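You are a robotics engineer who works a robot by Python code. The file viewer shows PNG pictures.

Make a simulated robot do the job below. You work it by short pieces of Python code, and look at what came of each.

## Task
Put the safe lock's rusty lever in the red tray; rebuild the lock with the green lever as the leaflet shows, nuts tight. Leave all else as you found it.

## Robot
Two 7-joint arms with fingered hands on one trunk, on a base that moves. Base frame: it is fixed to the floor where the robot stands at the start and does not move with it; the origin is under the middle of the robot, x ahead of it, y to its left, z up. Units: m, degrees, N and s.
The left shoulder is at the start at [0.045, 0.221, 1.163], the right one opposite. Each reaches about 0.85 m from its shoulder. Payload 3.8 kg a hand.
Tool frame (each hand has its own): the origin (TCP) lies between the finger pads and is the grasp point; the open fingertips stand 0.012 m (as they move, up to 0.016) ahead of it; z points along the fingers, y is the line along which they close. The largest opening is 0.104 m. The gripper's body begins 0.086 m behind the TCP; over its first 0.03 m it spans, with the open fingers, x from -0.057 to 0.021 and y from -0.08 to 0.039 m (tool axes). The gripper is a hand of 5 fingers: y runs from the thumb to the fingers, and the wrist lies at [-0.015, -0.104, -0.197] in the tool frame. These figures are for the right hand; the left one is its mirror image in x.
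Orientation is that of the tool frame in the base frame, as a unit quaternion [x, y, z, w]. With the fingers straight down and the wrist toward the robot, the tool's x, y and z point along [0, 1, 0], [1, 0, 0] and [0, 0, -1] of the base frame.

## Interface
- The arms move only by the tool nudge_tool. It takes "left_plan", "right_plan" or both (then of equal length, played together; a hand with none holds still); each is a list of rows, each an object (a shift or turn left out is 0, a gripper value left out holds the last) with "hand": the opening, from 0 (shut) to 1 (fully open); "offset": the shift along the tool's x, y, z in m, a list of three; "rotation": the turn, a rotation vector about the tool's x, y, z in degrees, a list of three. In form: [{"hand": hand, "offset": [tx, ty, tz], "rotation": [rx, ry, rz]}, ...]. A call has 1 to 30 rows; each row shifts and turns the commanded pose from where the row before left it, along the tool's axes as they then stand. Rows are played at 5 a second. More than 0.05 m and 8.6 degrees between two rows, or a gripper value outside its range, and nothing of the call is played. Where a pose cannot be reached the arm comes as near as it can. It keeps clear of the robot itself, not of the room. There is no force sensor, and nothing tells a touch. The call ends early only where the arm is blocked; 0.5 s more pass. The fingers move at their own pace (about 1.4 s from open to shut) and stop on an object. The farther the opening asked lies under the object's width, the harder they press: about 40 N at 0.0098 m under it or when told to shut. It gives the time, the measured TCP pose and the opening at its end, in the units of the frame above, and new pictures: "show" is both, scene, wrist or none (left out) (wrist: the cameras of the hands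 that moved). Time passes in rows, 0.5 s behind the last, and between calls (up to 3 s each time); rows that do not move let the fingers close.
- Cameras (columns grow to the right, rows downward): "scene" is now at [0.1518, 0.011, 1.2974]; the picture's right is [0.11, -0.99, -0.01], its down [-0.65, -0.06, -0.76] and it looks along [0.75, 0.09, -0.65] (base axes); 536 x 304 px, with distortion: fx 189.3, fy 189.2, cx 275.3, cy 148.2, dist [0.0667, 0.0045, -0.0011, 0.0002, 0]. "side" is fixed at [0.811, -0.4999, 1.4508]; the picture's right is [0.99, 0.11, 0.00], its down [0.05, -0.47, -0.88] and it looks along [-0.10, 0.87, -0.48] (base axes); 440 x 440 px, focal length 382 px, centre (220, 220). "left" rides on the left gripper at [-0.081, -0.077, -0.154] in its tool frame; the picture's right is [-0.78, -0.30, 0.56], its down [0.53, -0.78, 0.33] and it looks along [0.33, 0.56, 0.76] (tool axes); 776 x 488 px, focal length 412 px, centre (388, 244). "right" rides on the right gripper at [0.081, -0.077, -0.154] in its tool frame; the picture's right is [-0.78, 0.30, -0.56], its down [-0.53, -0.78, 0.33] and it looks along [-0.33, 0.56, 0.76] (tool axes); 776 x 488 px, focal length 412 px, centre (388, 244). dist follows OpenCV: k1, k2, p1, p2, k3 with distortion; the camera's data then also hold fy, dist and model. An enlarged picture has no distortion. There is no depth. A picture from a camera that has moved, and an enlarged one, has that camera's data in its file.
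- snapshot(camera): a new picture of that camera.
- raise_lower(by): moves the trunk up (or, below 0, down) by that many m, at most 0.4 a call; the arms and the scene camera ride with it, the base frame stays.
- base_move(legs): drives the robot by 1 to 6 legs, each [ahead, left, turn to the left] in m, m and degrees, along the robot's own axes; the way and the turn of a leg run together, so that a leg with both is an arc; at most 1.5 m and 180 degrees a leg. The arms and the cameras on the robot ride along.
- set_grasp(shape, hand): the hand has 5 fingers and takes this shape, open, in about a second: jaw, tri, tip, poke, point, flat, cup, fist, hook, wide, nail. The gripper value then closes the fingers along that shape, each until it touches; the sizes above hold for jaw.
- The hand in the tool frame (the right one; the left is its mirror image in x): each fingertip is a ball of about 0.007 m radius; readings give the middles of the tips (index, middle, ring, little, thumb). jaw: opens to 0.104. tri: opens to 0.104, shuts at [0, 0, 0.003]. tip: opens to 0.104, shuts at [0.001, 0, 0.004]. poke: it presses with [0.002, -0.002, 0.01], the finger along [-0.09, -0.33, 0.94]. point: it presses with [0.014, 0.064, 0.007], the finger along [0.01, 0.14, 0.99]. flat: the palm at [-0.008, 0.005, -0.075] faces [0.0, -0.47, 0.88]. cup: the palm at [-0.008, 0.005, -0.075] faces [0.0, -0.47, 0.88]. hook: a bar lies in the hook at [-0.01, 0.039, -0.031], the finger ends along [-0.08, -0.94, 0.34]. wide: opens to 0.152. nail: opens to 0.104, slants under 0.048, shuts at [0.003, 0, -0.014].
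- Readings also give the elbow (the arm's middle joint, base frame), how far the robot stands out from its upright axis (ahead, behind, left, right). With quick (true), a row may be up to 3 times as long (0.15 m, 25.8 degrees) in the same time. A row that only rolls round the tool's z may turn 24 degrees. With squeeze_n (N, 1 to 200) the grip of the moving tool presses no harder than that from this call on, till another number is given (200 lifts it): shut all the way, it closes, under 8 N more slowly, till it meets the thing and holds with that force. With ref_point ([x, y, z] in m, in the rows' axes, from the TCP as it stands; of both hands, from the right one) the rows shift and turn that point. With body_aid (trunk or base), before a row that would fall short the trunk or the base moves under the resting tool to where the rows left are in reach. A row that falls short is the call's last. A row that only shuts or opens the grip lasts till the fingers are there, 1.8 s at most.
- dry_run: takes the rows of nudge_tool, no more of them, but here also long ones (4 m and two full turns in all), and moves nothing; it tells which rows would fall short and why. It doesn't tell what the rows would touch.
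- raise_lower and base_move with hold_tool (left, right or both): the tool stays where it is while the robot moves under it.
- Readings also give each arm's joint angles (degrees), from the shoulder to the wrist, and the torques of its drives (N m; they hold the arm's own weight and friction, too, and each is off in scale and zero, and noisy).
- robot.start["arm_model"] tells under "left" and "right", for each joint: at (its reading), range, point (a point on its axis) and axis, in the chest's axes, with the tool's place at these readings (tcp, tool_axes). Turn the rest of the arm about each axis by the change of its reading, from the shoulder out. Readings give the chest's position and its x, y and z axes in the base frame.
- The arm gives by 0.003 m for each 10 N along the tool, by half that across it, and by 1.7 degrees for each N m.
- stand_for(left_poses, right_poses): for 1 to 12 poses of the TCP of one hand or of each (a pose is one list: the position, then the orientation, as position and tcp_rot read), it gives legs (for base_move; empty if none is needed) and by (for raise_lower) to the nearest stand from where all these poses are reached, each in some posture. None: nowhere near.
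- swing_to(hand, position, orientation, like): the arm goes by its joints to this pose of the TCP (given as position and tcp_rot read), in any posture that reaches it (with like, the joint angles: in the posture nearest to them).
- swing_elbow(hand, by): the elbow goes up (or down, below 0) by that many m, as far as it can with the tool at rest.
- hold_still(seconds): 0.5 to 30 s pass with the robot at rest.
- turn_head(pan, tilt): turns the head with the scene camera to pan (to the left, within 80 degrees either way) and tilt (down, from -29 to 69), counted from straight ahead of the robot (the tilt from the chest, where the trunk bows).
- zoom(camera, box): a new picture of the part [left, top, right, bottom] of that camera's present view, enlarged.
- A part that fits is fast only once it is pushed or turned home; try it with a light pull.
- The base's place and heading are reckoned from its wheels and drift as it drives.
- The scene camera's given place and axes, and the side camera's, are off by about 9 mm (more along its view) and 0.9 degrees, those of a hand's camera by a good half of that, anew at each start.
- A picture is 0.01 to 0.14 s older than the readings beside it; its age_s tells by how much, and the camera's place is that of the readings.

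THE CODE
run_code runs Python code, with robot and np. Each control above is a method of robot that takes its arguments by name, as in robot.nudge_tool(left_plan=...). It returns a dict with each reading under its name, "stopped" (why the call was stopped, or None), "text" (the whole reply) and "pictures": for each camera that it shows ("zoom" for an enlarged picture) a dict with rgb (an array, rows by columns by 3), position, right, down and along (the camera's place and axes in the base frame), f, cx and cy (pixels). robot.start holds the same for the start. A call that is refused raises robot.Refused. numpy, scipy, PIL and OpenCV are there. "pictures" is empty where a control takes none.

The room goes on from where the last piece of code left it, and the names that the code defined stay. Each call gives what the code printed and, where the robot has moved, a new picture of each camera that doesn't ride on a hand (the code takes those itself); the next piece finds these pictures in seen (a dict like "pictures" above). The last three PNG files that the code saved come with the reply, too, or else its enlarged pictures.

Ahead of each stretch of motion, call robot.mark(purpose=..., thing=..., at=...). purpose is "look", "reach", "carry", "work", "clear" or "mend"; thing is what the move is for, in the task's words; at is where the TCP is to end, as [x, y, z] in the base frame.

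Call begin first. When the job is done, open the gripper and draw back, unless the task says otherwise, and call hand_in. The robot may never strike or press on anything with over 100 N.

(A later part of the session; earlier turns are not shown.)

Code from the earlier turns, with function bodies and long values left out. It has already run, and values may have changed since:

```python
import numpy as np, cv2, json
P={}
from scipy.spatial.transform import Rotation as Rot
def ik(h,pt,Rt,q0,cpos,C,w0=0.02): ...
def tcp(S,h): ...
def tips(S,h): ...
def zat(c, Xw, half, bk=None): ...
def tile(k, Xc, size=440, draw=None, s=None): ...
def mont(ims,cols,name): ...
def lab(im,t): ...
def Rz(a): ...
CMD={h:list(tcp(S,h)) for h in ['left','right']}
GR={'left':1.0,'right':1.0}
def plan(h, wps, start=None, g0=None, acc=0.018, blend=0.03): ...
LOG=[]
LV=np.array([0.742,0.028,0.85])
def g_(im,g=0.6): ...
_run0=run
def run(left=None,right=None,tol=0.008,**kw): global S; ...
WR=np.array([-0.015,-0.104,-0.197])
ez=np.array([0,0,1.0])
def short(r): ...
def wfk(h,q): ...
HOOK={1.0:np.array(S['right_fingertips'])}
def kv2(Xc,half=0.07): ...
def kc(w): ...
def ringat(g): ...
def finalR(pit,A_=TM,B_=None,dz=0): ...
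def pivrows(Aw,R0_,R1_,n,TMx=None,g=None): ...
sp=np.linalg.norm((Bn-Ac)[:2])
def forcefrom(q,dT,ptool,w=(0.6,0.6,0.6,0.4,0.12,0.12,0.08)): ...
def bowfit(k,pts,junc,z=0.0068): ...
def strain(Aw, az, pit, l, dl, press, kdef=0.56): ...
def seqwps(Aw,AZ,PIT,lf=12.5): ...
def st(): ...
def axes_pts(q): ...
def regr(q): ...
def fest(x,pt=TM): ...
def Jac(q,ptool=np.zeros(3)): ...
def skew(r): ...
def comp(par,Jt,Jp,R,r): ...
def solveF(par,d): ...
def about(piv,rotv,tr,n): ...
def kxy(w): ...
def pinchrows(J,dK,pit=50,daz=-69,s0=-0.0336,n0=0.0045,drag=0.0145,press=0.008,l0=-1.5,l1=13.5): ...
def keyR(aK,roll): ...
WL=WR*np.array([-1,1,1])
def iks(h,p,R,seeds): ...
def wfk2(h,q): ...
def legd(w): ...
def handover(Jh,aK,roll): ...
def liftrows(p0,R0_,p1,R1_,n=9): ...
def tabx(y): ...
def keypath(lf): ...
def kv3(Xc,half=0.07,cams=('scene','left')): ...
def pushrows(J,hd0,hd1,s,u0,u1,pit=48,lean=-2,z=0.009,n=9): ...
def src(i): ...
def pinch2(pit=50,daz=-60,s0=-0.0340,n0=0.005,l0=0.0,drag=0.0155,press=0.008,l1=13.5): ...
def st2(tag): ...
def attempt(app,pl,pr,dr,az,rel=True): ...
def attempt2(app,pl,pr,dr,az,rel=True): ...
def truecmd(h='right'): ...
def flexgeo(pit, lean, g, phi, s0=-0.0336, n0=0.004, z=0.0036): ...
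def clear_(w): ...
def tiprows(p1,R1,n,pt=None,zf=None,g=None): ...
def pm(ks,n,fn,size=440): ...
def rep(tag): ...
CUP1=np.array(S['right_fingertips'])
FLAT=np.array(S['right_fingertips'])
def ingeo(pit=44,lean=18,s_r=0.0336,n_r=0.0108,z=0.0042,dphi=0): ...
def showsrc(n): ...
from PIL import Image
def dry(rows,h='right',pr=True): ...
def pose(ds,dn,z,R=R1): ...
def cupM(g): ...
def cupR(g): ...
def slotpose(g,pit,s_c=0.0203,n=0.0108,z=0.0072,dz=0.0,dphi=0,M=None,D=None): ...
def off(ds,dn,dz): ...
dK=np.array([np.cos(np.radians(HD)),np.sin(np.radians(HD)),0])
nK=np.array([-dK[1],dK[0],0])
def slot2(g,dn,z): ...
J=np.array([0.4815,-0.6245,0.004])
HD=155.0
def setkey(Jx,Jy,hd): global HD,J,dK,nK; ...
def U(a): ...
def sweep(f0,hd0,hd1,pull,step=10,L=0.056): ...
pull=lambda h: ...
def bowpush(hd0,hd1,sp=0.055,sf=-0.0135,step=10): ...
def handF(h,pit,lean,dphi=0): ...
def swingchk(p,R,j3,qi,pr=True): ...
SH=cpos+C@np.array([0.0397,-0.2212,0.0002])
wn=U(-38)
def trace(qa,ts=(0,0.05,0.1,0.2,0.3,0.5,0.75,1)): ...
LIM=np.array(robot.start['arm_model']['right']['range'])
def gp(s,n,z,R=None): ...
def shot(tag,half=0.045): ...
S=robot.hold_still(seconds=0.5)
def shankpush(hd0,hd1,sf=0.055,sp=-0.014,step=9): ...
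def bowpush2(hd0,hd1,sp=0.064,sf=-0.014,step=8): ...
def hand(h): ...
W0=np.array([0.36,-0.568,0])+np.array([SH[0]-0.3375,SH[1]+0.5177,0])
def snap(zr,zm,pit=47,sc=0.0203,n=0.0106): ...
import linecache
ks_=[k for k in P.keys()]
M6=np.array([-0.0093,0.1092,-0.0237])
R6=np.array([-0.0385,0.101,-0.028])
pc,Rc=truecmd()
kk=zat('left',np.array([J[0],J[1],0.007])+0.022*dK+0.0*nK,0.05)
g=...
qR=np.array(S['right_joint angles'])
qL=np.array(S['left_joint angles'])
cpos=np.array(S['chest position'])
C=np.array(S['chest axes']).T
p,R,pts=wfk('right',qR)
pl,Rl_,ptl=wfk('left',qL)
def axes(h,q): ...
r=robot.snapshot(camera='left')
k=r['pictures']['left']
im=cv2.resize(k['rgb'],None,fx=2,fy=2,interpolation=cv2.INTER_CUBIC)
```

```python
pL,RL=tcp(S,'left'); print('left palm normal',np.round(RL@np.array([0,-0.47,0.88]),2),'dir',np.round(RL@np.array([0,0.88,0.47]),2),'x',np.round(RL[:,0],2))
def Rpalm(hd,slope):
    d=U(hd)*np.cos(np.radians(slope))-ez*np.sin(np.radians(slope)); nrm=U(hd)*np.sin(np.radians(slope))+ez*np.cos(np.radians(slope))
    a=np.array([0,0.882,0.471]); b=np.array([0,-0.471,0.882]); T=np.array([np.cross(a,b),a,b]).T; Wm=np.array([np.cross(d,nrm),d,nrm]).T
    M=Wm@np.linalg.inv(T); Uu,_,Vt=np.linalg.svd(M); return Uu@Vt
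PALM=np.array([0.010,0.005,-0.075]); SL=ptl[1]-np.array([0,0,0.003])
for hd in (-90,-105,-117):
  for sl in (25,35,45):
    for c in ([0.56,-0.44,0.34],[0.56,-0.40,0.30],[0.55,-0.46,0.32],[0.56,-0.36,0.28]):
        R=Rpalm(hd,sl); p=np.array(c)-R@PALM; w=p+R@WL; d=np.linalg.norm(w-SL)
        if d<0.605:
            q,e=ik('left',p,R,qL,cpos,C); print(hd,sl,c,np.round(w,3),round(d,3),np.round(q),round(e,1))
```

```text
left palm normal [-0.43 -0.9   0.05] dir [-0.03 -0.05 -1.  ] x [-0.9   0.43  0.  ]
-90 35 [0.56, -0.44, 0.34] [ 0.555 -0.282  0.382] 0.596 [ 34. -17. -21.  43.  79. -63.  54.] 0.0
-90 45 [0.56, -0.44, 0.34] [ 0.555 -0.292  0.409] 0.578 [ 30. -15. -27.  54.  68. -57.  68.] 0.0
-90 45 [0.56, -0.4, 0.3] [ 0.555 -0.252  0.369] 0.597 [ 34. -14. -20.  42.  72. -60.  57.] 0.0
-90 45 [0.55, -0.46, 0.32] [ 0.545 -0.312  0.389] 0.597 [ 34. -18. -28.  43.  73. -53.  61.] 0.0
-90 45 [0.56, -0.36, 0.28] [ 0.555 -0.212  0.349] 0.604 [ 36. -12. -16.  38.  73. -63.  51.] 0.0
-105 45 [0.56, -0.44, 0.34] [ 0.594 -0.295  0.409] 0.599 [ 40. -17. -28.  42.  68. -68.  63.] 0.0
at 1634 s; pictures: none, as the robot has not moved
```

```python
CMD['right']=list(truecmd()); CMD['left']=list(truecmd('left')); print('left cmd-meas',np.round((CMD['left'][0]-pL)*1000,1))
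pM,RM=tcp(S,'right'); T=tips(S,'right')
dK_=(T[2]-T[1]); dK_[2]=0; print('tip line heading',np.degrees(np.arctan2(dK_[1],dK_[0])))
setkey(*(T[1]-0.0065*dK-0.0107*nK)[:2],152.6); print(J)
MG=np.array([-0.0125,0.1092,-0.0237]); RG=np.array([-0.0385,0.101,-0.028]); FG=(MG+RG)/2
f0=(T[1]+T[2])/2
# start orientation: measured one, turned so that the relaxed tips lie level along the key
v=RM@(RG-MG); print('rel tips dz',v[2],'hd',np.degrees(np.arctan2(v[1],v[0])))
RS0=Rot.from_rotvec(-dK*np.radians(2.0)).as_matrix()@RM
print('pitch',np.degrees(np.arctan2(-RS0[2,1],-RS0[2,2])))
CAMR=np.array([0.081,-0.077,-0.154]); HK=HOOK[1.0]*np.array([-1,1,1])
def liftplan(f1,phi,psi,zs,hs,rs,leanback=0):
    out=[]
    for zf,hf,rf in zip(zs,hs,rs):
        R=Rz(psi*rf)@Rot.from_rotvec(-dK*np.radians(phi*rf)).as_matrix()@Rot.from_rotvec(nK*np.radians(leanback*rf)).as_matrix()@RS0
        f=f0+(f1-f0)*hf; f[2]=0.008+(f1[2]-0.008)*zf; out.append((f-R@FG,R,None))
    return out
zs=[0.0,0.02,0.09,0.24,0.45,0.67,0.85,0.96,1.0]; hs=[0,0.005,0.03,0.10,0.22,0.40,0.62,0.86,1.0]; rs=[0,0.01,0.06,0.2,0.38,0.58,0.77,0.92,1]
for phi in (10,25,40):
    rows=liftplan(np.array([0.53,-0.485,0.345]),phi,20,zs,hs,rs); q=qR.copy(); print('phi',phi,short(dry(rows,pr=False)))
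    for r in rows:
        q,e=ik('right',r[0],r[1],q,cpos,C); _,_,pp=wfk('right',q)
        print(np.round(r[0]+r[1]@FG,3),np.round(q).astype(int),round(e,1),'cam',np.round(r[0]+r[1]@CAMR,3),'wr',np.round(r[0]+r[1]@WR,3),'el',np.round(pp[3],2))
```

```text
left cmd-meas [ 1.   0.1 -0.5]
tip line heading 151.7012540209451
[ 0.518  -0.6176  0.004 ]
rel tips dz -0.0004256465409434248 hd 150.96108803502463
pitch 43.2596614227888
phi 10 OK
[ 0.495 -0.617  0.008] [25  4  3 26 63 -1 55] 0.1 cam [ 0.538 -0.587  0.249] wr [ 0.435 -0.554  0.264] el [ 0.34 -0.54  0.58]
[ 0.495 -0.617  0.015] [22 -1 20 33 43 -7 58] 0.1 cam [ 0.538 -0.586  0.256] wr [ 0.435 -0.554  0.271] el [ 0.33 -0.52  0.58]
[ 0.496 -0.613  0.038] [ 16  -8  29  50  28 -16  63] 0.0 cam [ 0.537 -0.584  0.28 ] wr [ 0.434 -0.554  0.295] el [ 0.29 -0.49  0.58]
[ 0.498 -0.604  0.089] [  7 -14  29  72  22 -28  65] 0.0 cam [ 0.536 -0.578  0.331] wr [ 0.431 -0.554  0.346] el [ 0.24 -0.47  0.6 ]
[ 0.502 -0.588  0.16 ] [ -3 -20  26  94  20 -40  66] 0.0 cam [ 0.536 -0.567  0.403] wr [ 0.429 -0.55   0.417] el [ 0.2  -0.44  0.63]
[ 0.509 -0.564  0.234] [-12 -21  20 113  18 -50  70] 0.0 cam [ 0.538 -0.55   0.478] wr [ 0.431 -0.54   0.492] el [ 0.16 -0.44  0.65]
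[ 0.517 -0.535  0.294] [-18 -21  13 126  16 -58  73] 0.0 cam [ 0.543 -0.526  0.54 ] wr [ 0.435 -0.524  0.552] el [ 0.14 -0.44  0.67]
[ 0.525 -0.504  0.332] [-21 -21   8 133  13 -62  76] 0.0 cam [ 0.55  -0.5    0.577] wr [ 0.442 -0.503  0.589] el [ 0.13 -0.44  0.68]
[ 0.53  -0.485  0.345] [-21 -21   5 135  11 -64  77] 0.0 cam [ 0.555 -0.484  0.591] wr [ 0.447 -0.491  0.602] el [ 0.13 -0.44  0.68]
phi 25 OK
[ 0.495 -0.617  0.008] [25  4  3 26 63 -1 55] 0.1 cam [ 0.538 -0.587  0.249] wr [ 0.435 -0.554  0.264] el [ 0.34 -0.54  0.58]
[ 0.495 -0.617  0.015] [22 -1 19 34 43 -7 58] 0.1 cam [ 0.537 -0.587  0.256] wr [ 0.435 -0.555  0.271] el [ 0.33 -0.52  0.58]
[ 0.496 -0.613  0.038] [ 15  -7  27  50  31 -16  63] 0.0 cam [ 0.535 -0.588  0.281] wr [ 0.432 -0.558  0.295] el [ 0.29 -0.5   0.58]
[ 0.498 -0.604  0.089] [  5 -11  26  72  30 -28  64] 0.0 cam [ 0.531 -0.59   0.333] wr [ 0.426 -0.566  0.347] el [ 0.23 -0.48  0.6 ]
[ 0.502 -0.588  0.16 ] [ -6 -13  23  94  32 -40  65] 0.0 cam [ 0.527 -0.59   0.405] wr [ 0.421 -0.574  0.417] el [ 0.18 -0.48  0.63]
[ 0.509 -0.564  0.234] [-14 -14  21 112  36 -51  67] 0.0 cam [ 0.528 -0.585  0.479] wr [ 0.42  -0.577  0.489] el [ 0.15 -0.48  0.65]
[ 0.517 -0.535  0.294] [-19 -13  19 124  39 -60  69] 0.0 cam [ 0.533 -0.575  0.538] wr [ 0.425 -0.575  0.546] el [ 0.13 -0.48  0.67]
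[ 0.525 -0.504  0.332] [-21 -13  17 131  41 -65  71] 0.0 cam [ 0.541 -0.558  0.572] wr [ 0.433 -0.564  0.578] el [ 0.13 -0.48  0.67]
[ 0.53  -0.485  0.345] [-20 -13  16 133  41 -67  72] 0.0 cam [ 0.546 -0.547  0.583] wr [ 0.438 -0.556  0.589] el [ 0.13 -0.48  0.67]
phi 40 OK
[ 0.495 -0.617  0.008] [25  4  3 26 63 -1 55] 0.1 cam [ 0.538 -0.587  0.249] wr [ 0.435 -0.554  0.264] el [ 0.34 -0.54  0.58]
[ 0.495 -0.617  0.015] [22  0 19 34 44 -7 58] 0.1 cam [ 0.537 -0.588  0.256] wr [ 0.434 -0.556  0.271] el [ 0.32 -0.52  0.58]
[ 0.496 -0.613  0.038] [ 15  -5  24  50  34 -16  62] 0.0 cam [ 0.534 -0.591  0.281] wr [ 0.43  -0.561  0.295] el [ 0.28 -0.5   0.59]
[ 0.498 -0.604  0.089] [  3  -7  22  72  38 -28  63] 0.0 cam [ 0.526 -0.602  0.334] wr [ 0.42  -0.578  0.347] el [ 0.23 -0.5   0.6 ]
[ 0.502 -0.588  0.16 ] [ -8  -6  21  93  46 -40  63] 0.0 cam [ 0.519 -0.613  0.405] wr [ 0.412 -0.598  0.414] el [ 0.18 -0.51  0.63]
[ 0.509 -0.564  0.234] [-17  -4  21 108  55 -50  64] 0.0 cam [ 0.518 -0.621  0.474] wr [ 0.41  -0.614  0.48 ] el [ 0.14 -0.53  0.65]
[ 0.517 -0.535  0.294] [-21  -3  22 119  63 -58  65] 0.0 cam [ 0.523 -0.622  0.526] wr [ 0.414 -0.623  0.529] el [ 0.13 -0.54  0.67]
[ 0.525 -0.504  0.332] [-22  -2  22 123  68 -63  67] 0.0 cam [ 0.532 -0.613  0.553] wr [ 0.424 -0.62   0.554] el [ 0.13 -0.54  0.67]
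[ 0.53  -0.485  0.345] [-21  -1  22 125  70 -65  68] 0.0 cam [ 0.539 -0.606  0.56 ] wr [ 0.43  -0.616  0.56 ] el [ 0.13 -0.54  0.67]
at 1634 s; pictures: scene, side
```

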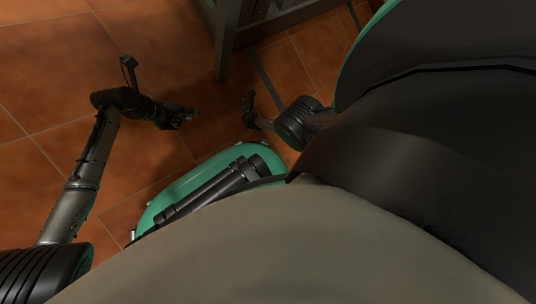

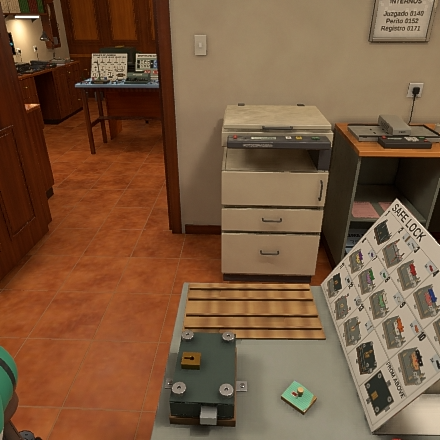

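```python
f0=(T[1]+T[2])/2-0.0015*nK
def keypts(p,R):
    # key outline and right finger points carried by the right hand pose
    p0=np.array([f0[0],f0[1],0.006])-RS0@FG; pts=[J+s*dK+n*nK for s in (-0.025,-0.012,0) for n in (-0.016,0,0.016)]+[J+s*dK for s in (0.02,0.04,0.068)]+[J+s*dK+0.014*nK for s in (0.04,0.063)]
    loc=[RS0.T@(x-p0) for x in pts]+list(CUP1)+[np.array([x,y,z]) for x in (0.015,-0.01,-0.035,-0.055) for y,z in ((0.09,-0.045),(0.06,-0.07),(0.02,-0.09))]
    return np.array([p+R@x for x in loc])
def leftpts(p,R):
    loc=list(HK)+[np.array([x,y,z]) for x in (-0.008,0.01,0.028,0.046) for y,z in ((0.062,-0.02),(0.062,-0.045),(0.03,-0.07),(0.0,-0.085),(-0.03,-0.10))]+[np.array([-0.03,-0.02,-0.07]),np.array([-0.045,0.015,-0.06])]
    return np.array([p+R@x for x in loc])
def leftpose(c,hd,sl): R=Rpalm(hd,sl); return np.array(c)-R@PALM,R
L0=leftpose([0.555,-0.365,0.285],-95,42); L1=leftpose([0.55,-0.445,0.335],-95,38)
for L in (L0,L1): w=L[0]+L[1]@WL; print(round(np.linalg.norm(w-SL),3),np.round(ik('left',L[0],L[1],qL,cpos,C)[0]))
zs=[0.0,0.018,0.08,0.21,0.40,0.60,0.78,0.91,0.98,1.0]; hs=[0,0.005,0.035,0.12,0.26,0.43,0.60,0.77,0.92,1.0]; rs=[0,0.015,0.08,0.22,0.41,0.60,0.77,0.9,0.98,1]
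ls=[0,0,0,0,0.03,0.12,0.30,0.58,0.86,1.0]
fe=np.array([0.55,-0.445,0.335])+0.028*U(-95)+0.036*ez+0.0135*U(175)
RR=liftplan(fe,48,22.4,zs,hs,rs)
rvL=Rot.from_matrix(L1[1]@L0[1].T).as_rotvec(); LL=[(L0[0]+(L1[0]-L0[0])*t,Rot.from_rotvec(rvL*t).as_matrix()@L0[1],None) for t in ls]
q=qR.copy(); prev=CMD['right']
for r,l in zip(RR,LL):
    q,e=ik('right',r[0],r[1],q,cpos,C); a=keypts(r[0],r[1]); b=leftpts(l[0],l[1]); d=np.linalg.norm(a[:,None]-b[None],axis=2); i,j=np.unravel_index(d.argmin(),d.shape)
    print(np.round(r[0]+r[1]@FG,3),np.round(q).astype(int),'step',round(np.linalg.norm(r[0]-prev[0]),3),round(np.degrees(np.linalg.norm(Rot.from_matrix(r[1]@prev[1].T).as_rotvec())),1),'gap',round(d.min()*1000),i,j,'cam',np.round(r[0]+r[1]@CAMR,3),'wr',np.round(r[0]+r[1]@WR,3)); prev=r
print(short(dry(RR,pr=False)))
print('key CoM at end',np.round(keypts(*RR[-1][:2])[7],3),'left tips',np.round([L1[0]+L1[1]@x for x in HK],3))
```

```text
0.61 [ 40. -13. -15.  32.  74. -68.  48.]
0.598 [ 35. -17. -24.  42.  76. -63.  57.]
[ 0.495 -0.616  0.008] [25  4  4 26 62 -1 55] step 0.018 1.5 gap 212 21 20 cam [ 0.538 -0.586  0.249] wr [ 0.436 -0.553  0.264]
[ 0.496 -0.615  0.015] [22  0 17 34 46 -7 57] step 0.008 0.8 gap 209 24 20 cam [ 0.537 -0.587  0.256] wr [ 0.434 -0.556  0.271]
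[ 0.497 -0.611  0.037] [ 14  -3  20  50  40 -15  61] step 0.028 3.4 gap 196 24 20 cam [ 0.532 -0.594  0.281] wr [ 0.428 -0.565  0.295]
[ 0.5   -0.599  0.084] [  2  -3  18  70  47 -26  60] step 0.058 7.4 gap 174 18 5 cam [ 0.523 -0.606  0.33 ] wr [ 0.417 -0.585  0.341]
[ 0.505 -0.578  0.153] [ -9   0  17  89  57 -38  59] step 0.082 10.1 gap 139 18 5 cam [ 0.517 -0.621  0.396] wr [ 0.409 -0.609  0.404]
[ 0.512 -0.554  0.226] [-16   2  19 104  67 -49  60] step 0.083 10.1 gap 94 6 10 cam [ 0.517 -0.633  0.46 ] wr [ 0.409 -0.63   0.464]
[ 0.519 -0.529  0.291] [-21   4  22 113  76 -57  61] step 0.073 9.0 gap 50 6 1 cam [ 0.523 -0.64   0.512] wr [ 0.415 -0.644  0.513]
[ 0.525 -0.505  0.338] [-23   6  23 119  82 -63  64] step 0.053 6.9 gap 35 8 1 cam [ 0.533 -0.638  0.546] wr [ 0.425 -0.648  0.545]
[ 0.531 -0.483  0.364] [-22   6  23 122  84 -66  66] step 0.031 4.2 gap 30 12 3 cam [ 0.541 -0.629  0.562] wr [ 0.434 -0.643  0.559]
[ 0.534 -0.472  0.371] [-22   6  22 123  84 -66  67] step 0.013 1.1 gap 32 1 25 cam [ 0.545 -0.621  0.567] wr [ 0.438 -0.635  0.564]
OK
key CoM at end [ 0.555 -0.466  0.376] left tips [[ 0.563 -0.514  0.332]
 [ 0.544 -0.52   0.33 ]
 [ 0.526 -0.51   0.334]
 [ 0.509 -0.493  0.337]
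 [ 0.605 -0.498  0.309]]
at 1634 s; pictures: scene, side
```

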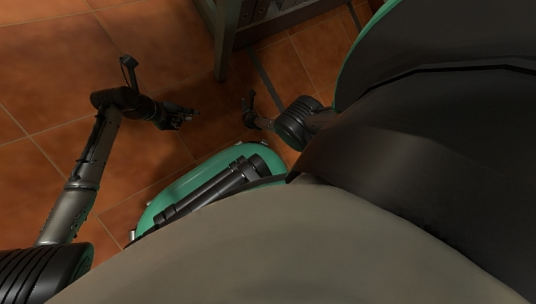

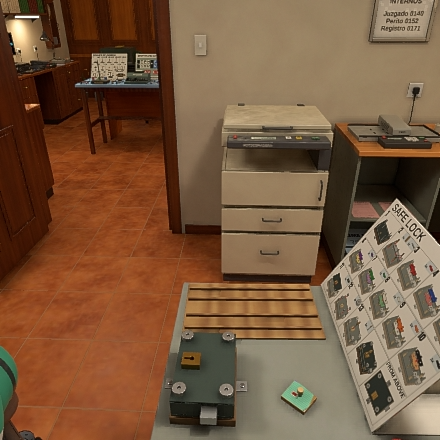

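```python
L0=leftpose([0.555,-0.365,0.296],-95,42)
robot.mark(purpose='mend',thing='key',at=[float(a) for a in L0[0]])
S=robot.set_grasp(shape='hook',hand='left'); GR['left']=1.0; print(S['time'],S['stopped'],S['left_fingertips']); st2('wait1'); print(np.round((tcp(S,'right')[0]-pM)*1000,1))
CMD['left']=list(truecmd('left'))
rowsL=plan('left',[(L0[0],L0[1])],acc=0.03); rowsL=[(a,b,None) for a,b,c in rowsL]; print(len(rowsL),short(dry(rowsL,'left',pr=False)))
assert np.linalg.norm(tcp(S,'right')[0]-pM)<0.008
run(left=rowsL); st2('wait2'); print(np.round((tcp(S,'right')[0]-pM)*1000,1),S['right_joint angles'],S['right_joint torques'])
ks=kv3(np.array([J[0],J[1],0.004])+0.02*dK,0.07)
```

```text
1635.7 None [[-0.008, 0.0323, -0.016], [0.0105, 0.0389, -0.0097], [0.028, 0.0332, -0.0134], [0.0473, 0.0255, -0.0294], [-0.0488, 0.0505, -0.0427]]
wait1 tool mid [-0.0068, 0.1067, -0.0198] ring [-0.0351, 0.0994, -0.0253] sp 29.7 | mid (-7.6, -4.1, 7.3) ring (22.1, -3.2, 6.1) | lean 19.8 pitch 41.1
[ 8.1 -1.4  3.3]
7 OK
Traceback (most recent call last):
  File "code620", line 6, in <module>
    assert np.linalg.norm(tcp(S,'right')[0]-pM)<0.008
           ^^^^^^^^^^^^^^^^^^^^^^^^^^^^^^^^^^^^^^^^^^
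AssertionError
at 1636 s; pictures: scene, side
```

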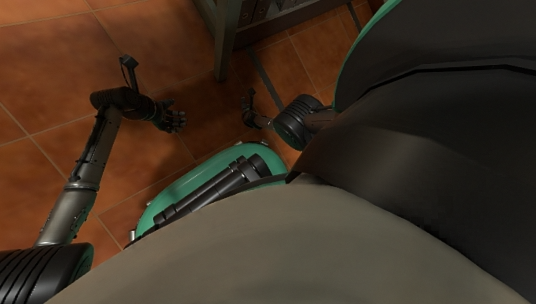

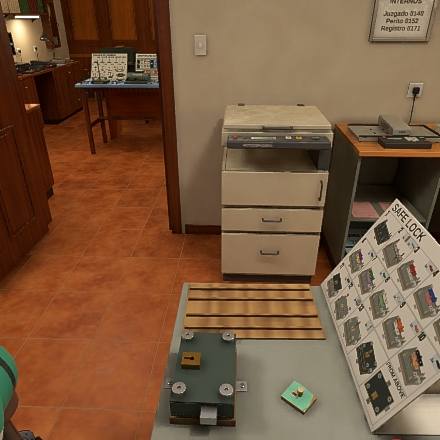

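```python
print(S['text'])
pc,Rc=truecmd(); p,R=tcp(S,'right'); print(pc,p,np.round((pc-p)*1000,1),np.round(np.degrees(Rot.from_matrix(Rc@R.T).as_rotvec()),2))
T=tips(S,'right'); Xc=(T[1]+T[2])/2
ks=kv3(Xc,0.07)
kk=zat('left',Xc,0.05); im=np.ascontiguousarray(g_(tile(kk,None,1000),0.55)); lab(im,kk); Image.fromarray(im.astype(np.uint8)).save('b.png')
```

```text
time: 1635.7
left_position: [0.5538, -0.354, 0.2531]
left_tcp_rot: [0.184, 0.824, -0.523, -0.118]
left_gripper_width: 0.0398
left_shape: hook
left_fingertips: [[-0.008, 0.0323, -0.016], [0.0105, 0.0389, -0.0097], [0.028, 0.0332, -0.0134], [0.0473, 0.0255, -0.0294], [-0.0488, 0.0505, -0.0427]]
left_joint angles: [39.4, 1.7, -43.0, 61.5, 38.2, -66.9, 84.7]
left_joint torques: [8.01, -3.31, 1.4, 5.91, 0.48, 0.13, 0.1]
left_elbow: [0.35, -0.0761, 0.5874]
right_position: [0.5502, -0.5263, 0.0616]
right_tcp_rot: [0.917, -0.117, 0.224, -0.309]
right_gripper_width: 0.0574
right_shape: cup
right_fingertips: [[0.0203, 0.0989, -0.0282], [-0.0068, 0.1067, -0.0198], [-0.0351, 0.0994, -0.0253], [-0.0649, 0.0777, -0.0399], [0.054, 0.0412, -0.0339]]
right_joint angles: [31.6, 5.4, -9.1, 16.6, 70.9, 3.7, 57.2]
right_joint torques: [6.43, -3.72, -0.38, 7.1, -0.45, -2.02, 0.04]
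right_elbow: [0.3742, -0.5318, 0.5806]
trunk travel left (down, up): [-0.001, 0.456]
robot x, y, heading: [0.1595, -0.3125, 7.7]
stands out: [0.5, 0.382, 0.358, 0.37]
chest position: [0.2764, -0.2967, 0.8929]
chest axes: [[0.8538, 0.1107, -0.5088], [-0.1297, 0.9916, -0.0019], [0.5043, 0.0676, 0.8609]]
head pan, tilt: [-40.1, 61.9]
[ 0.5209 -0.5355  0.061 ] [ 0.5502 -0.5263  0.0616] [-29.3  -9.2  -0.6] [2.74 0.36 0.93]
at 1636 s; pictures: scene, side, a.png, b.png
```

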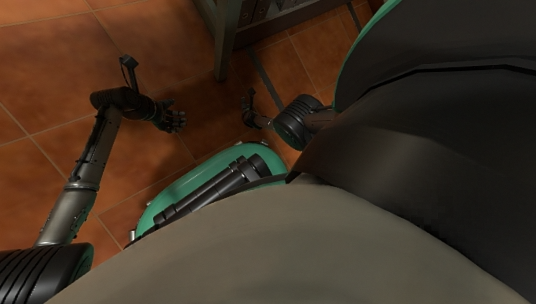

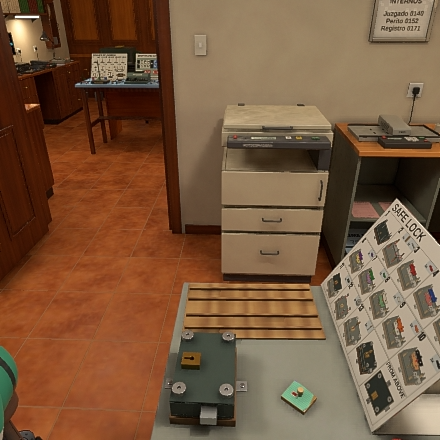

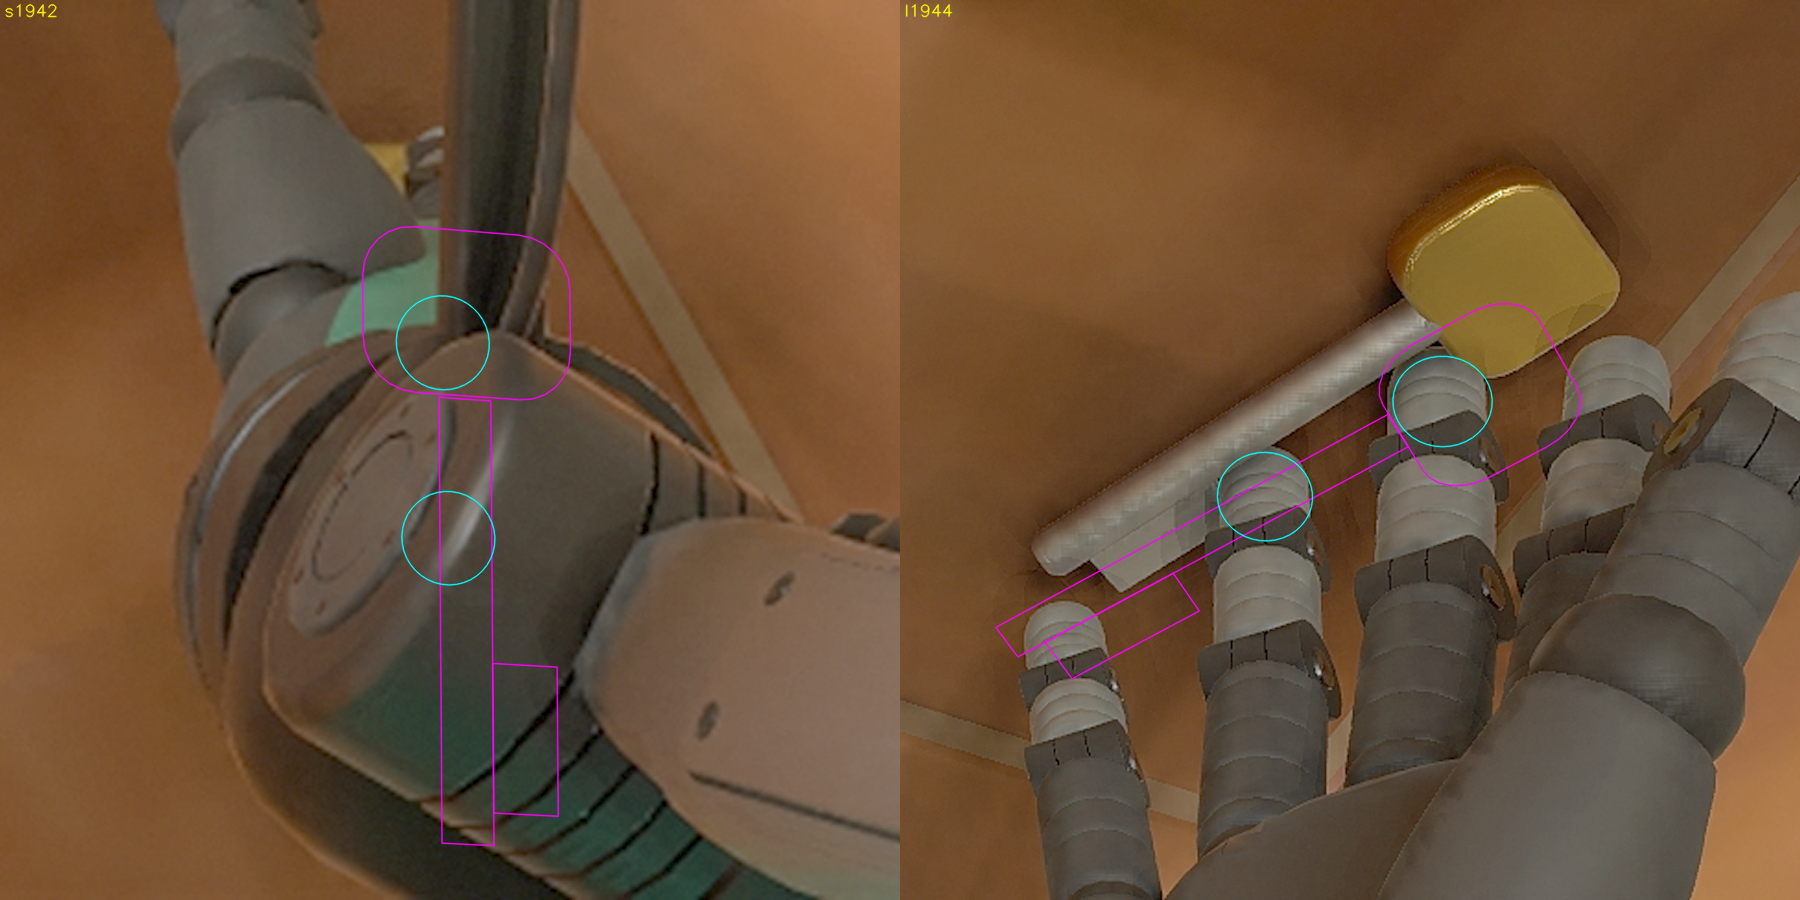

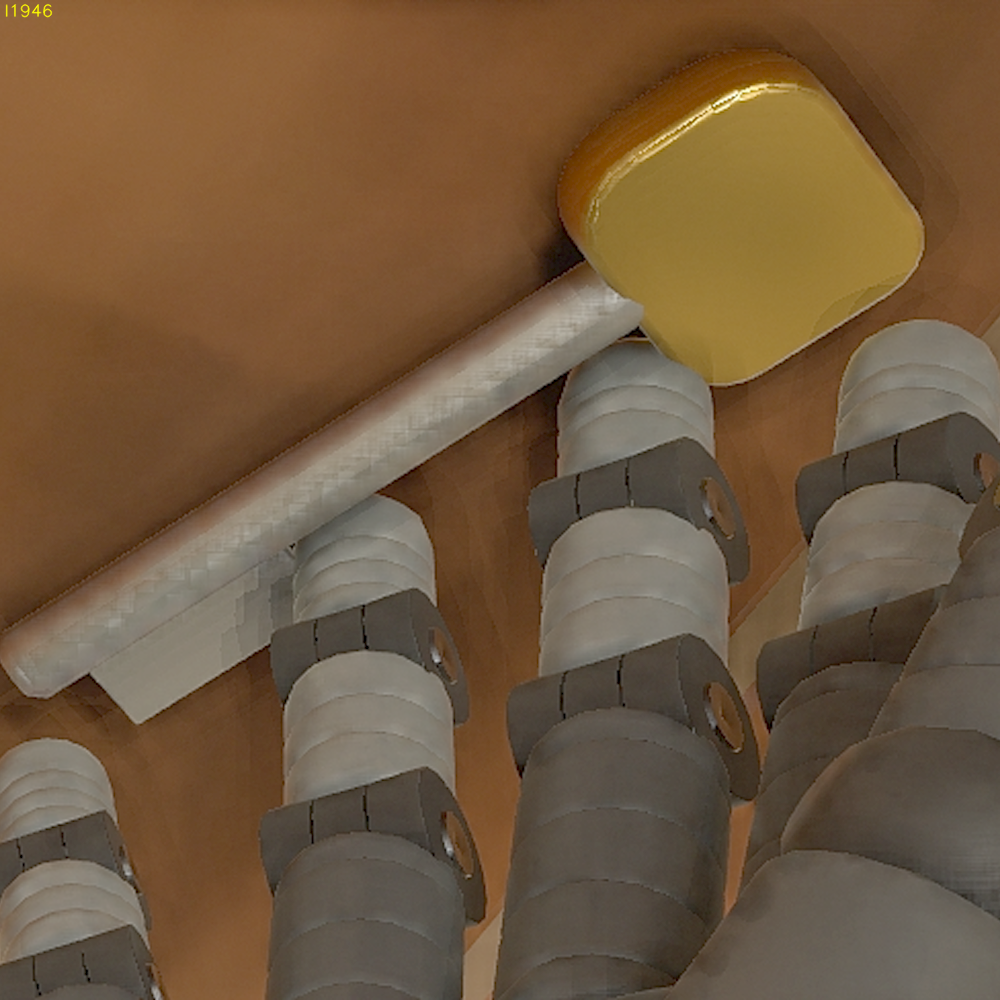

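```python
def prep_lift(dn=0.0015,dphi=2.0):
    global f0,RS0,pM,RM,T
    CMD['right']=list(truecmd()); pM,RM=tcp(S,'right'); T=tips(S,'right')
    v=T[2]-T[1]; hd=np.degrees(np.arctan2(v[1],v[0])); setkey(0,0,hd); setkey(*(T[1]-0.0065*dK-0.0107*nK)[:2],hd)
    f0=(T[1]+T[2])/2-dn*nK; RS0=Rot.from_rotvec(-dK*np.radians(dphi)).as_matrix()@RM
def spacing(): t=np.array(S['right_fingertips']); return float(np.linalg.norm(t[1]-t[2])*1000)
def catchrows(k0=0):
    psi=((-95)-(HD+90)+180)%360-180
    RR=liftplan(fe,48,psi,zs,hs,rs); p0,R0_=CMD['left']; rv=Rot.from_matrix(L1[1]@R0_.T).as_rotvec(); out=[]
    n=len(RR)-k0
    for i in range(1,n+1):
        t=i/n; tr=min(1,0.5-0.5*np.cos(np.pi*min(1,t/0.9))); tp=np.interp(t,[0,0.3,0.5,0.6,0.7,0.8,0.9,1],[0,0,0.08,0.18,0.36,0.62,0.87,1])
        R=Rot.from_rotvec(rv*tr).as_matrix()@R0_; c0=p0+R0_@PALM; c1=L1[0]+L1[1]@PALM; out.append((c0+(c1-c0)*tp-R@PALM,R,None))
    return RR[k0:],out
def gaps(RR,LL):
    return [int(np.linalg.norm(keypts(r[0],r[1])[:,None]-leftpts(l[0],l[1])[None],axis=2).min()*1000) for r,l in zip(RR,LL)]
prep_lift(); print(HD,J)
zs=[0.0,0.012,0.04,0.12,0.28,0.48,0.68,0.85,0.96,1.0]; hs=[0,0.003,0.012,0.06,0.17,0.33,0.51,0.70,0.89,1.0]; rs=[0,0.01,0.04,0.13,0.30,0.50,0.69,0.85,0.96,1]
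RA,_=catchrows(0); RB,LB=catchrows(3); print(gaps(RB,LB),short(dry(RA,pr=False)),short(dry(LB,'left',pr=False)))
print([round(float(np.linalg.norm(a[0]-b[0])),3) for a,b in zip([CMD['left']]+LB,LB)],[round(float(np.linalg.norm(l[0]+l[1]@WL-SL)),3) for l in LB])
print(np.round(CMD['left'][0]+CMD['left'][1]@PALM,3))
```

```text
154.34389786381507 [ 0.5371 -0.6107  0.004 ]
[269, 243, 196, 140, 82, 34, 31] OK OK
[0.004, 0.012, 0.021, 0.026, 0.043, 0.061, 0.04] [0.563, 0.568, 0.578, 0.59, 0.598, 0.599, 0.598]
[ 0.575 -0.287  0.28 ]
at 1636 s; pictures: scene, side
```

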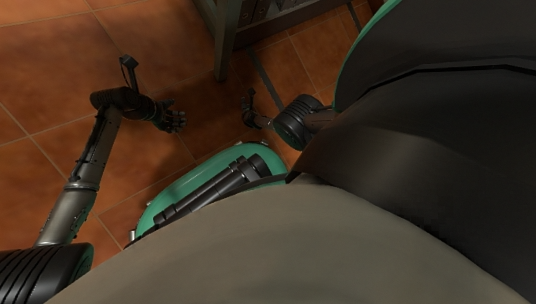

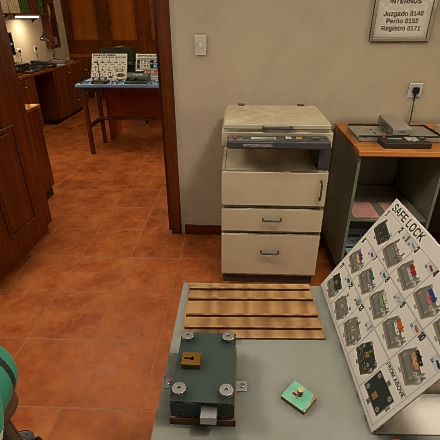

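```python
def catchrows(k0=0):
    psi=((-95)-(HD+90)+180)%360-180
    RR=liftplan(fe,48,psi,zs,hs,rs); p0,R0_=CMD['left']; rv=Rot.from_matrix(L1[1]@R0_.T).as_rotvec(); out=[]
    n=len(RR)-k0
    for i in range(1,n+1):
        t=i/n; tr=0.5-0.5*np.cos(np.pi*min(1,t/0.92)); tp=np.interp(t,np.linspace(0,1,8),[0,0.03,0.12,0.27,0.46,0.67,0.88,1])
        R=Rot.from_rotvec(rv*tr).as_matrix()@R0_; c0=p0+R0_@PALM; c1=L1[0]+L1[1]@PALM; out.append((c0+(c1-c0)*tp-R@PALM,R,None))
    return RR[k0:],out
RA,_=catchrows(0); RB,LB=catchrows(3); g=gaps(RB,LB); print(g); assert min(g)>=26
robot.mark(purpose='mend',thing='key',at=[float(a) for a in RA[-1][0]])
_run0(right=RA[:3]); sp=spacing(); print('spacing',sp)
if sp<30.2:
    _run0(right=RB,left=LB,quick=True); print('spacing',spacing())
T=st2('lift'); Xc=(T[1]+T[2])/2
ks=kv3(Xc,0.07)
```

```text
[265, 226, 167, 92, 39, 25, 31]
Traceback (most recent call last):
  File "code623", line 9, in <module>
    RA,_=catchrows(0); RB,LB=catchrows(3); g=gaps(RB,LB); print(g); assert min(g)>=26
                                                                           ^^^^^^^^^^
AssertionError
at 1636 s; pictures: none, as the robot has not moved
```

```python
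def catchrows(k0=0):
    psi=((-95)-(HD+90)+180)%360-180
    RR=liftplan(fe,48,psi,zs,hs,rs); p0,R0_=CMD['left']; rv=Rot.from_matrix(L1[1]@R0_.T).as_rotvec(); out=[]
    n=len(RR)-k0
    for i in range(1,n+1):
        t=i/n; tr=0.5-0.5*np.cos(np.pi*min(1,t/0.95)); tp=np.interp(t,np.linspace(0,1,8),[0,0.02,0.09,0.21,0.38,0.59,0.83,1])
        R=Rot.from_rotvec(rv*tr).as_matrix()@R0_; c0=p0+R0_@PALM; c1=L1[0]+L1[1]@PALM; out.append((c0+(c1-c0)*tp-R@PALM,R,None))
    return RR[k0:],out
fe=fe+0.004*ez
RA,_=catchrows(0); RB,LB=catchrows(3); g=gaps(RB,LB); print(g); assert min(g)>=26
robot.mark(purpose='mend',thing='key',at=[float(a) for a in RA[-1][0]])
_run0(right=RA[:3]); sp=spacing(); print('spacing',sp)
if sp<30.2:
    _run0(right=RB,left=LB,quick=True); print('spacing',spacing())
T=st2('lift'); Xc=(T[1]+T[2])/2
ks=kv3(Xc,0.07)
```

```text
[267, 230, 174, 105, 55, 33, 33]
right t=1638.1 cmd=[ 0.5539 -0.5246  0.0845] err_mm=[0.9 0.8 1.3] err_deg=[-0.55  0.34  0.08] w=0.0602 q=[18.8, 9.3, -9.5, 41.7, -2.3, -8.4, 133.3] tq=[1.55, 3.35, 2.13, 3.55, -0.41, 0.61, 0.05] stopped=None
spacing 34.69884724310016
lift tool mid [-0.01, 0.112, -0.025] ring [-0.0419, 0.0984, -0.0262] sp 34.7 | mid (4.7, 10.5, 25.2) ring (38.7, 3.6, 24.1) | lean 19.9 pitch 44.6
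at 1638 s; pictures: scene, side, a.png
```

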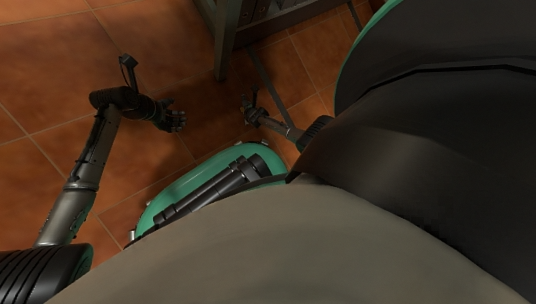

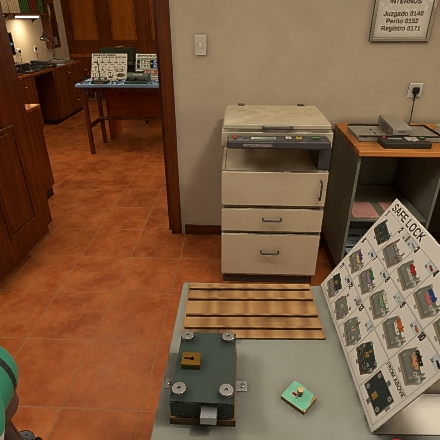

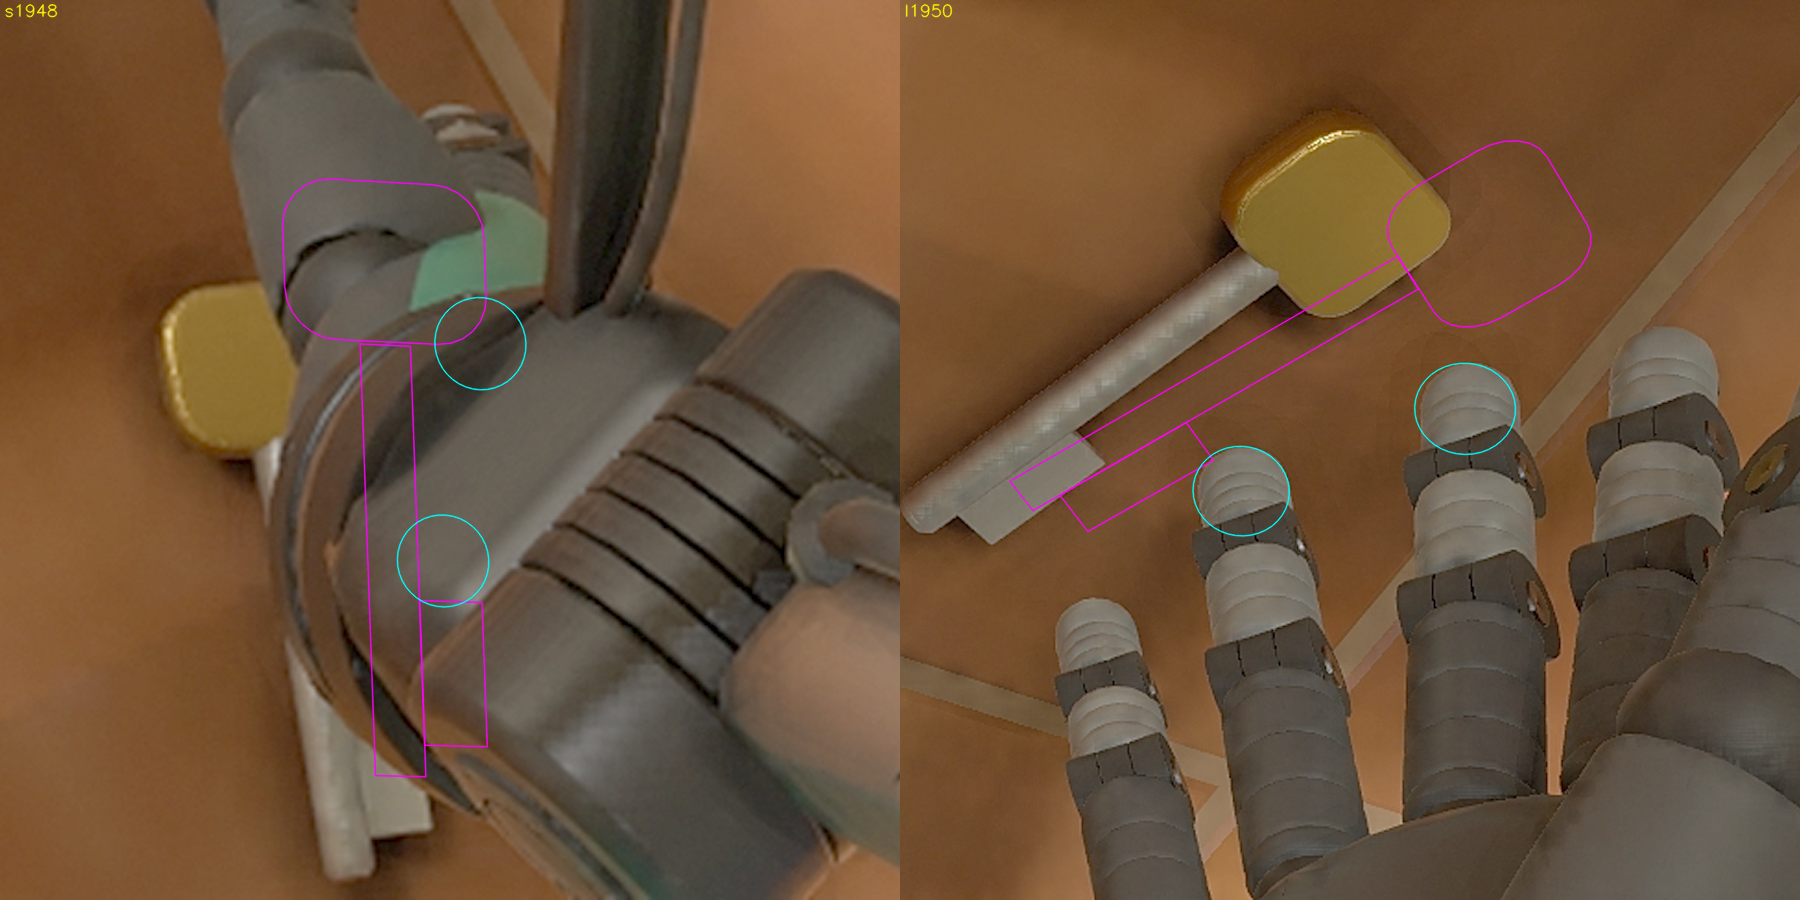

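```python
import re
hits=[]
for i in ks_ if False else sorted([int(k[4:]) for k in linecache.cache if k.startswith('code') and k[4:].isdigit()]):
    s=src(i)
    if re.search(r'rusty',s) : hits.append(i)
print(hits)
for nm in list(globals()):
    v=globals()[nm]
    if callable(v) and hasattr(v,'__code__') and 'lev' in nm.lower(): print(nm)
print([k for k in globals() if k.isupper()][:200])
print([k for k in P if k[0] in 'sd'][:80])
```

```text
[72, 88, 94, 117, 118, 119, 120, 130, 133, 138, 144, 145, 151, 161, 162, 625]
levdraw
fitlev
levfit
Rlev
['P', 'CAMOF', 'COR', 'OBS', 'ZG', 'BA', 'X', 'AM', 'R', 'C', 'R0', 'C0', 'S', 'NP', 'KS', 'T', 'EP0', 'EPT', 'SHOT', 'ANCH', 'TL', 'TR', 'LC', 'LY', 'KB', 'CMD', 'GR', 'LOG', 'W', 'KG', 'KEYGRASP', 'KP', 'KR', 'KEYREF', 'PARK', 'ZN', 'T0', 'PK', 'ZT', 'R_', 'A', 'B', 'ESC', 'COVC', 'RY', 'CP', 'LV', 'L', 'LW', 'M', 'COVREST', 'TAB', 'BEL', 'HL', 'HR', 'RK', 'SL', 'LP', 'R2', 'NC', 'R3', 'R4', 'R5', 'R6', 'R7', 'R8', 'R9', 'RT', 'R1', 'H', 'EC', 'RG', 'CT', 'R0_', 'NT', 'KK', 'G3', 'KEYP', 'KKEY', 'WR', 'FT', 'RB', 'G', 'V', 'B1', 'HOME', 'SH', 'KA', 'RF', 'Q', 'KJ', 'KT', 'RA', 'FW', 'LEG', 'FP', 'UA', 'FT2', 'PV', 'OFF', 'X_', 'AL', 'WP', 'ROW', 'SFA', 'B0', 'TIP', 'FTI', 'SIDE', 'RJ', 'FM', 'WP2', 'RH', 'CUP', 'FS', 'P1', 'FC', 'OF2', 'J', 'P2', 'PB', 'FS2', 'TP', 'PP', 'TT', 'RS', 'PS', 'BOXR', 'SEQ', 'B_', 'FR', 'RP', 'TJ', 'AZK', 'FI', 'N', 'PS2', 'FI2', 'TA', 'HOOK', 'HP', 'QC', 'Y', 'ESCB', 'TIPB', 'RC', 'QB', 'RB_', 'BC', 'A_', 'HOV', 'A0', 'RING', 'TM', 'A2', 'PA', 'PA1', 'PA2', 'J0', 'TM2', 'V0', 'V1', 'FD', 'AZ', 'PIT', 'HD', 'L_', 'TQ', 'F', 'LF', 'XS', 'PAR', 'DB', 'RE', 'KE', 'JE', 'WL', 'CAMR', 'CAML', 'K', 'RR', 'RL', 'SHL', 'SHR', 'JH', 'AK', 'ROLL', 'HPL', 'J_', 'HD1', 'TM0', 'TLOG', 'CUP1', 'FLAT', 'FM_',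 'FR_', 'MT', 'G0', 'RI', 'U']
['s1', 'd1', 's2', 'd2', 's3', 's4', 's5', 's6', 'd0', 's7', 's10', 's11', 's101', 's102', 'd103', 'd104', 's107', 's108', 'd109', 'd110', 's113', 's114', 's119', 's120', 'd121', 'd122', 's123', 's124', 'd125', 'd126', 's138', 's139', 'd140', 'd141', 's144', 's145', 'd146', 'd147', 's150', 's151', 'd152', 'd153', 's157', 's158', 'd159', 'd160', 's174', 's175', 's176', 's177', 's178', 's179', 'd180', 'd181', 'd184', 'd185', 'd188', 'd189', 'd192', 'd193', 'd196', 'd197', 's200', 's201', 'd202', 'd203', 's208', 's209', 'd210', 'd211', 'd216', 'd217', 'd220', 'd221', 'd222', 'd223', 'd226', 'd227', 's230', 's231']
at 1638 s; pictures: none, as the robot has not moved
```

```python
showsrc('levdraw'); print(np.round(LV,4) if not isinstance(LV,dict) else LV)
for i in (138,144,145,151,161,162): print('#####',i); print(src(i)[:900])
ims=[]
for k in ['s3','s4','s5','s6']:
    im=P[k]['rgb']; ims.append(cv2.resize(im,(800,int(800*im.shape[0]/im.shape[1]))))
hm=max(i.shape[0] for i in ims); ims=[np.pad(i,((0,hm-i.shape[0]),(0,0),(0,0))) for i in ims]; mont(ims,2,'a.png')
```

```text
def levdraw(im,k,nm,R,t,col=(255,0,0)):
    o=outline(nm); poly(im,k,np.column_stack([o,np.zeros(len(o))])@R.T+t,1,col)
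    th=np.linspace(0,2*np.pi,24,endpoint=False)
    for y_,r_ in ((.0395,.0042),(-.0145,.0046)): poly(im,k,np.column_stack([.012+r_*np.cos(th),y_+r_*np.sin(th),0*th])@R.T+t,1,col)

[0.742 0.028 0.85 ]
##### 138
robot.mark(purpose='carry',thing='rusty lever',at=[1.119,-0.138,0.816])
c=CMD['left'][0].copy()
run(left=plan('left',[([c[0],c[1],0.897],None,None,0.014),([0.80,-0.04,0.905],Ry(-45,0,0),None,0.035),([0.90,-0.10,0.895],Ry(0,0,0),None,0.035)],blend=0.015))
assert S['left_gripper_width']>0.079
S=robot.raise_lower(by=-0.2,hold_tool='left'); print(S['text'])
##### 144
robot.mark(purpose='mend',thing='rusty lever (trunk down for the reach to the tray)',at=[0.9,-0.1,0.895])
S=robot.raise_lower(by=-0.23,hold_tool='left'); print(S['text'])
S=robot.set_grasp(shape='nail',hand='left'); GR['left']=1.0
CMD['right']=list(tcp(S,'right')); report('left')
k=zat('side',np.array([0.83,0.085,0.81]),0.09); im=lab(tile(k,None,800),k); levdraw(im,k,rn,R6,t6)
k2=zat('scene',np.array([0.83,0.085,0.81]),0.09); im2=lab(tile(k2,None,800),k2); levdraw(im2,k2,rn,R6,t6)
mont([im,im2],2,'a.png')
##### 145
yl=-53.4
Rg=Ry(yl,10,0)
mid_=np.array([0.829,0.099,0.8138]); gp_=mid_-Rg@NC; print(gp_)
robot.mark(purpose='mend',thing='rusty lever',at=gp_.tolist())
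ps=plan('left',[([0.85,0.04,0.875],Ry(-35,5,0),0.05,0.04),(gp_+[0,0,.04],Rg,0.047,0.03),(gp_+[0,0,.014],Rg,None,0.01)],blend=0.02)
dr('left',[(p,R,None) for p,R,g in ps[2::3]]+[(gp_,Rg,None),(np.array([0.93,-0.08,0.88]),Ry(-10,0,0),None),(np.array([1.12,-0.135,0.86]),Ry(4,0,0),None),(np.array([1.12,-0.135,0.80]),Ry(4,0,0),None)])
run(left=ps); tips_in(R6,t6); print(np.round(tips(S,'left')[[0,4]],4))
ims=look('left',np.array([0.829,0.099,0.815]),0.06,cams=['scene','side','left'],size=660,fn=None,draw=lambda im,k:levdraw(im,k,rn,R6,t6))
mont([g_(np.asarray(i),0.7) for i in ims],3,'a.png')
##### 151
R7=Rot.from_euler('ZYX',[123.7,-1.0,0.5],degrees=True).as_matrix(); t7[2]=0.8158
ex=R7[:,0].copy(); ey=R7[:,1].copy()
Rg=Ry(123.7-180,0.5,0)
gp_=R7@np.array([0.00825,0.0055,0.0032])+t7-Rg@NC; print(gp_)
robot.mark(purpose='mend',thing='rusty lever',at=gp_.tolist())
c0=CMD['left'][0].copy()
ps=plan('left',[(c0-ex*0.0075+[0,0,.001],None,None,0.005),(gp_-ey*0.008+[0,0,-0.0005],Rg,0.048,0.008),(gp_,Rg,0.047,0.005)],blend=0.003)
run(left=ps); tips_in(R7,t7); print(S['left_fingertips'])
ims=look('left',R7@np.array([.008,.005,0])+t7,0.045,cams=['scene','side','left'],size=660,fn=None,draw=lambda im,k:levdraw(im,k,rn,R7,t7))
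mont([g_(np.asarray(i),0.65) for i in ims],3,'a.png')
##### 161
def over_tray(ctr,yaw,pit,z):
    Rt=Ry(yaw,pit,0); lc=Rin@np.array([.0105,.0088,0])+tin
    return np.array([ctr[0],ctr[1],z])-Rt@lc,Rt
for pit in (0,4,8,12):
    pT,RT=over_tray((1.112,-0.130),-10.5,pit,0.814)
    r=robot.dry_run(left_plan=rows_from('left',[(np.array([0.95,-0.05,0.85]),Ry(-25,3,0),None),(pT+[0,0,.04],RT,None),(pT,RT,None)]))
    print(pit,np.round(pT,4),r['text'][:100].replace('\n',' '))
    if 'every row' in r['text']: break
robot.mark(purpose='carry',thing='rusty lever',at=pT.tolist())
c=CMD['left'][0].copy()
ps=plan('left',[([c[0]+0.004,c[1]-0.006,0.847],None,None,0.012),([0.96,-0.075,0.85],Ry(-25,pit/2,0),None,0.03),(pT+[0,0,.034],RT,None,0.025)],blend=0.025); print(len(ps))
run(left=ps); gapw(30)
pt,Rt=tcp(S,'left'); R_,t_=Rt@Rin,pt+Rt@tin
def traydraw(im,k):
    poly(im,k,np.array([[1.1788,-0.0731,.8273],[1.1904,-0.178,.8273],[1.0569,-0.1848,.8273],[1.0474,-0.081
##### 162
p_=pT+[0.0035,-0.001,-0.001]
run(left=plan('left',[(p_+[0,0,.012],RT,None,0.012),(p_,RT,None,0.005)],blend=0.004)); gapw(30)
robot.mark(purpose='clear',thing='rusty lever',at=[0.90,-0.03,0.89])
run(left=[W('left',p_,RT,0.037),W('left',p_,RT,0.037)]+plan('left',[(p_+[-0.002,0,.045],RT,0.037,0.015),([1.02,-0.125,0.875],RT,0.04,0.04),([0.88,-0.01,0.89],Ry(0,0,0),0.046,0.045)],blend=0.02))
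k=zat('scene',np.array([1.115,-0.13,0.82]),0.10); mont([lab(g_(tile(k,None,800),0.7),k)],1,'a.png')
at 1638 s; pictures: a.png
```

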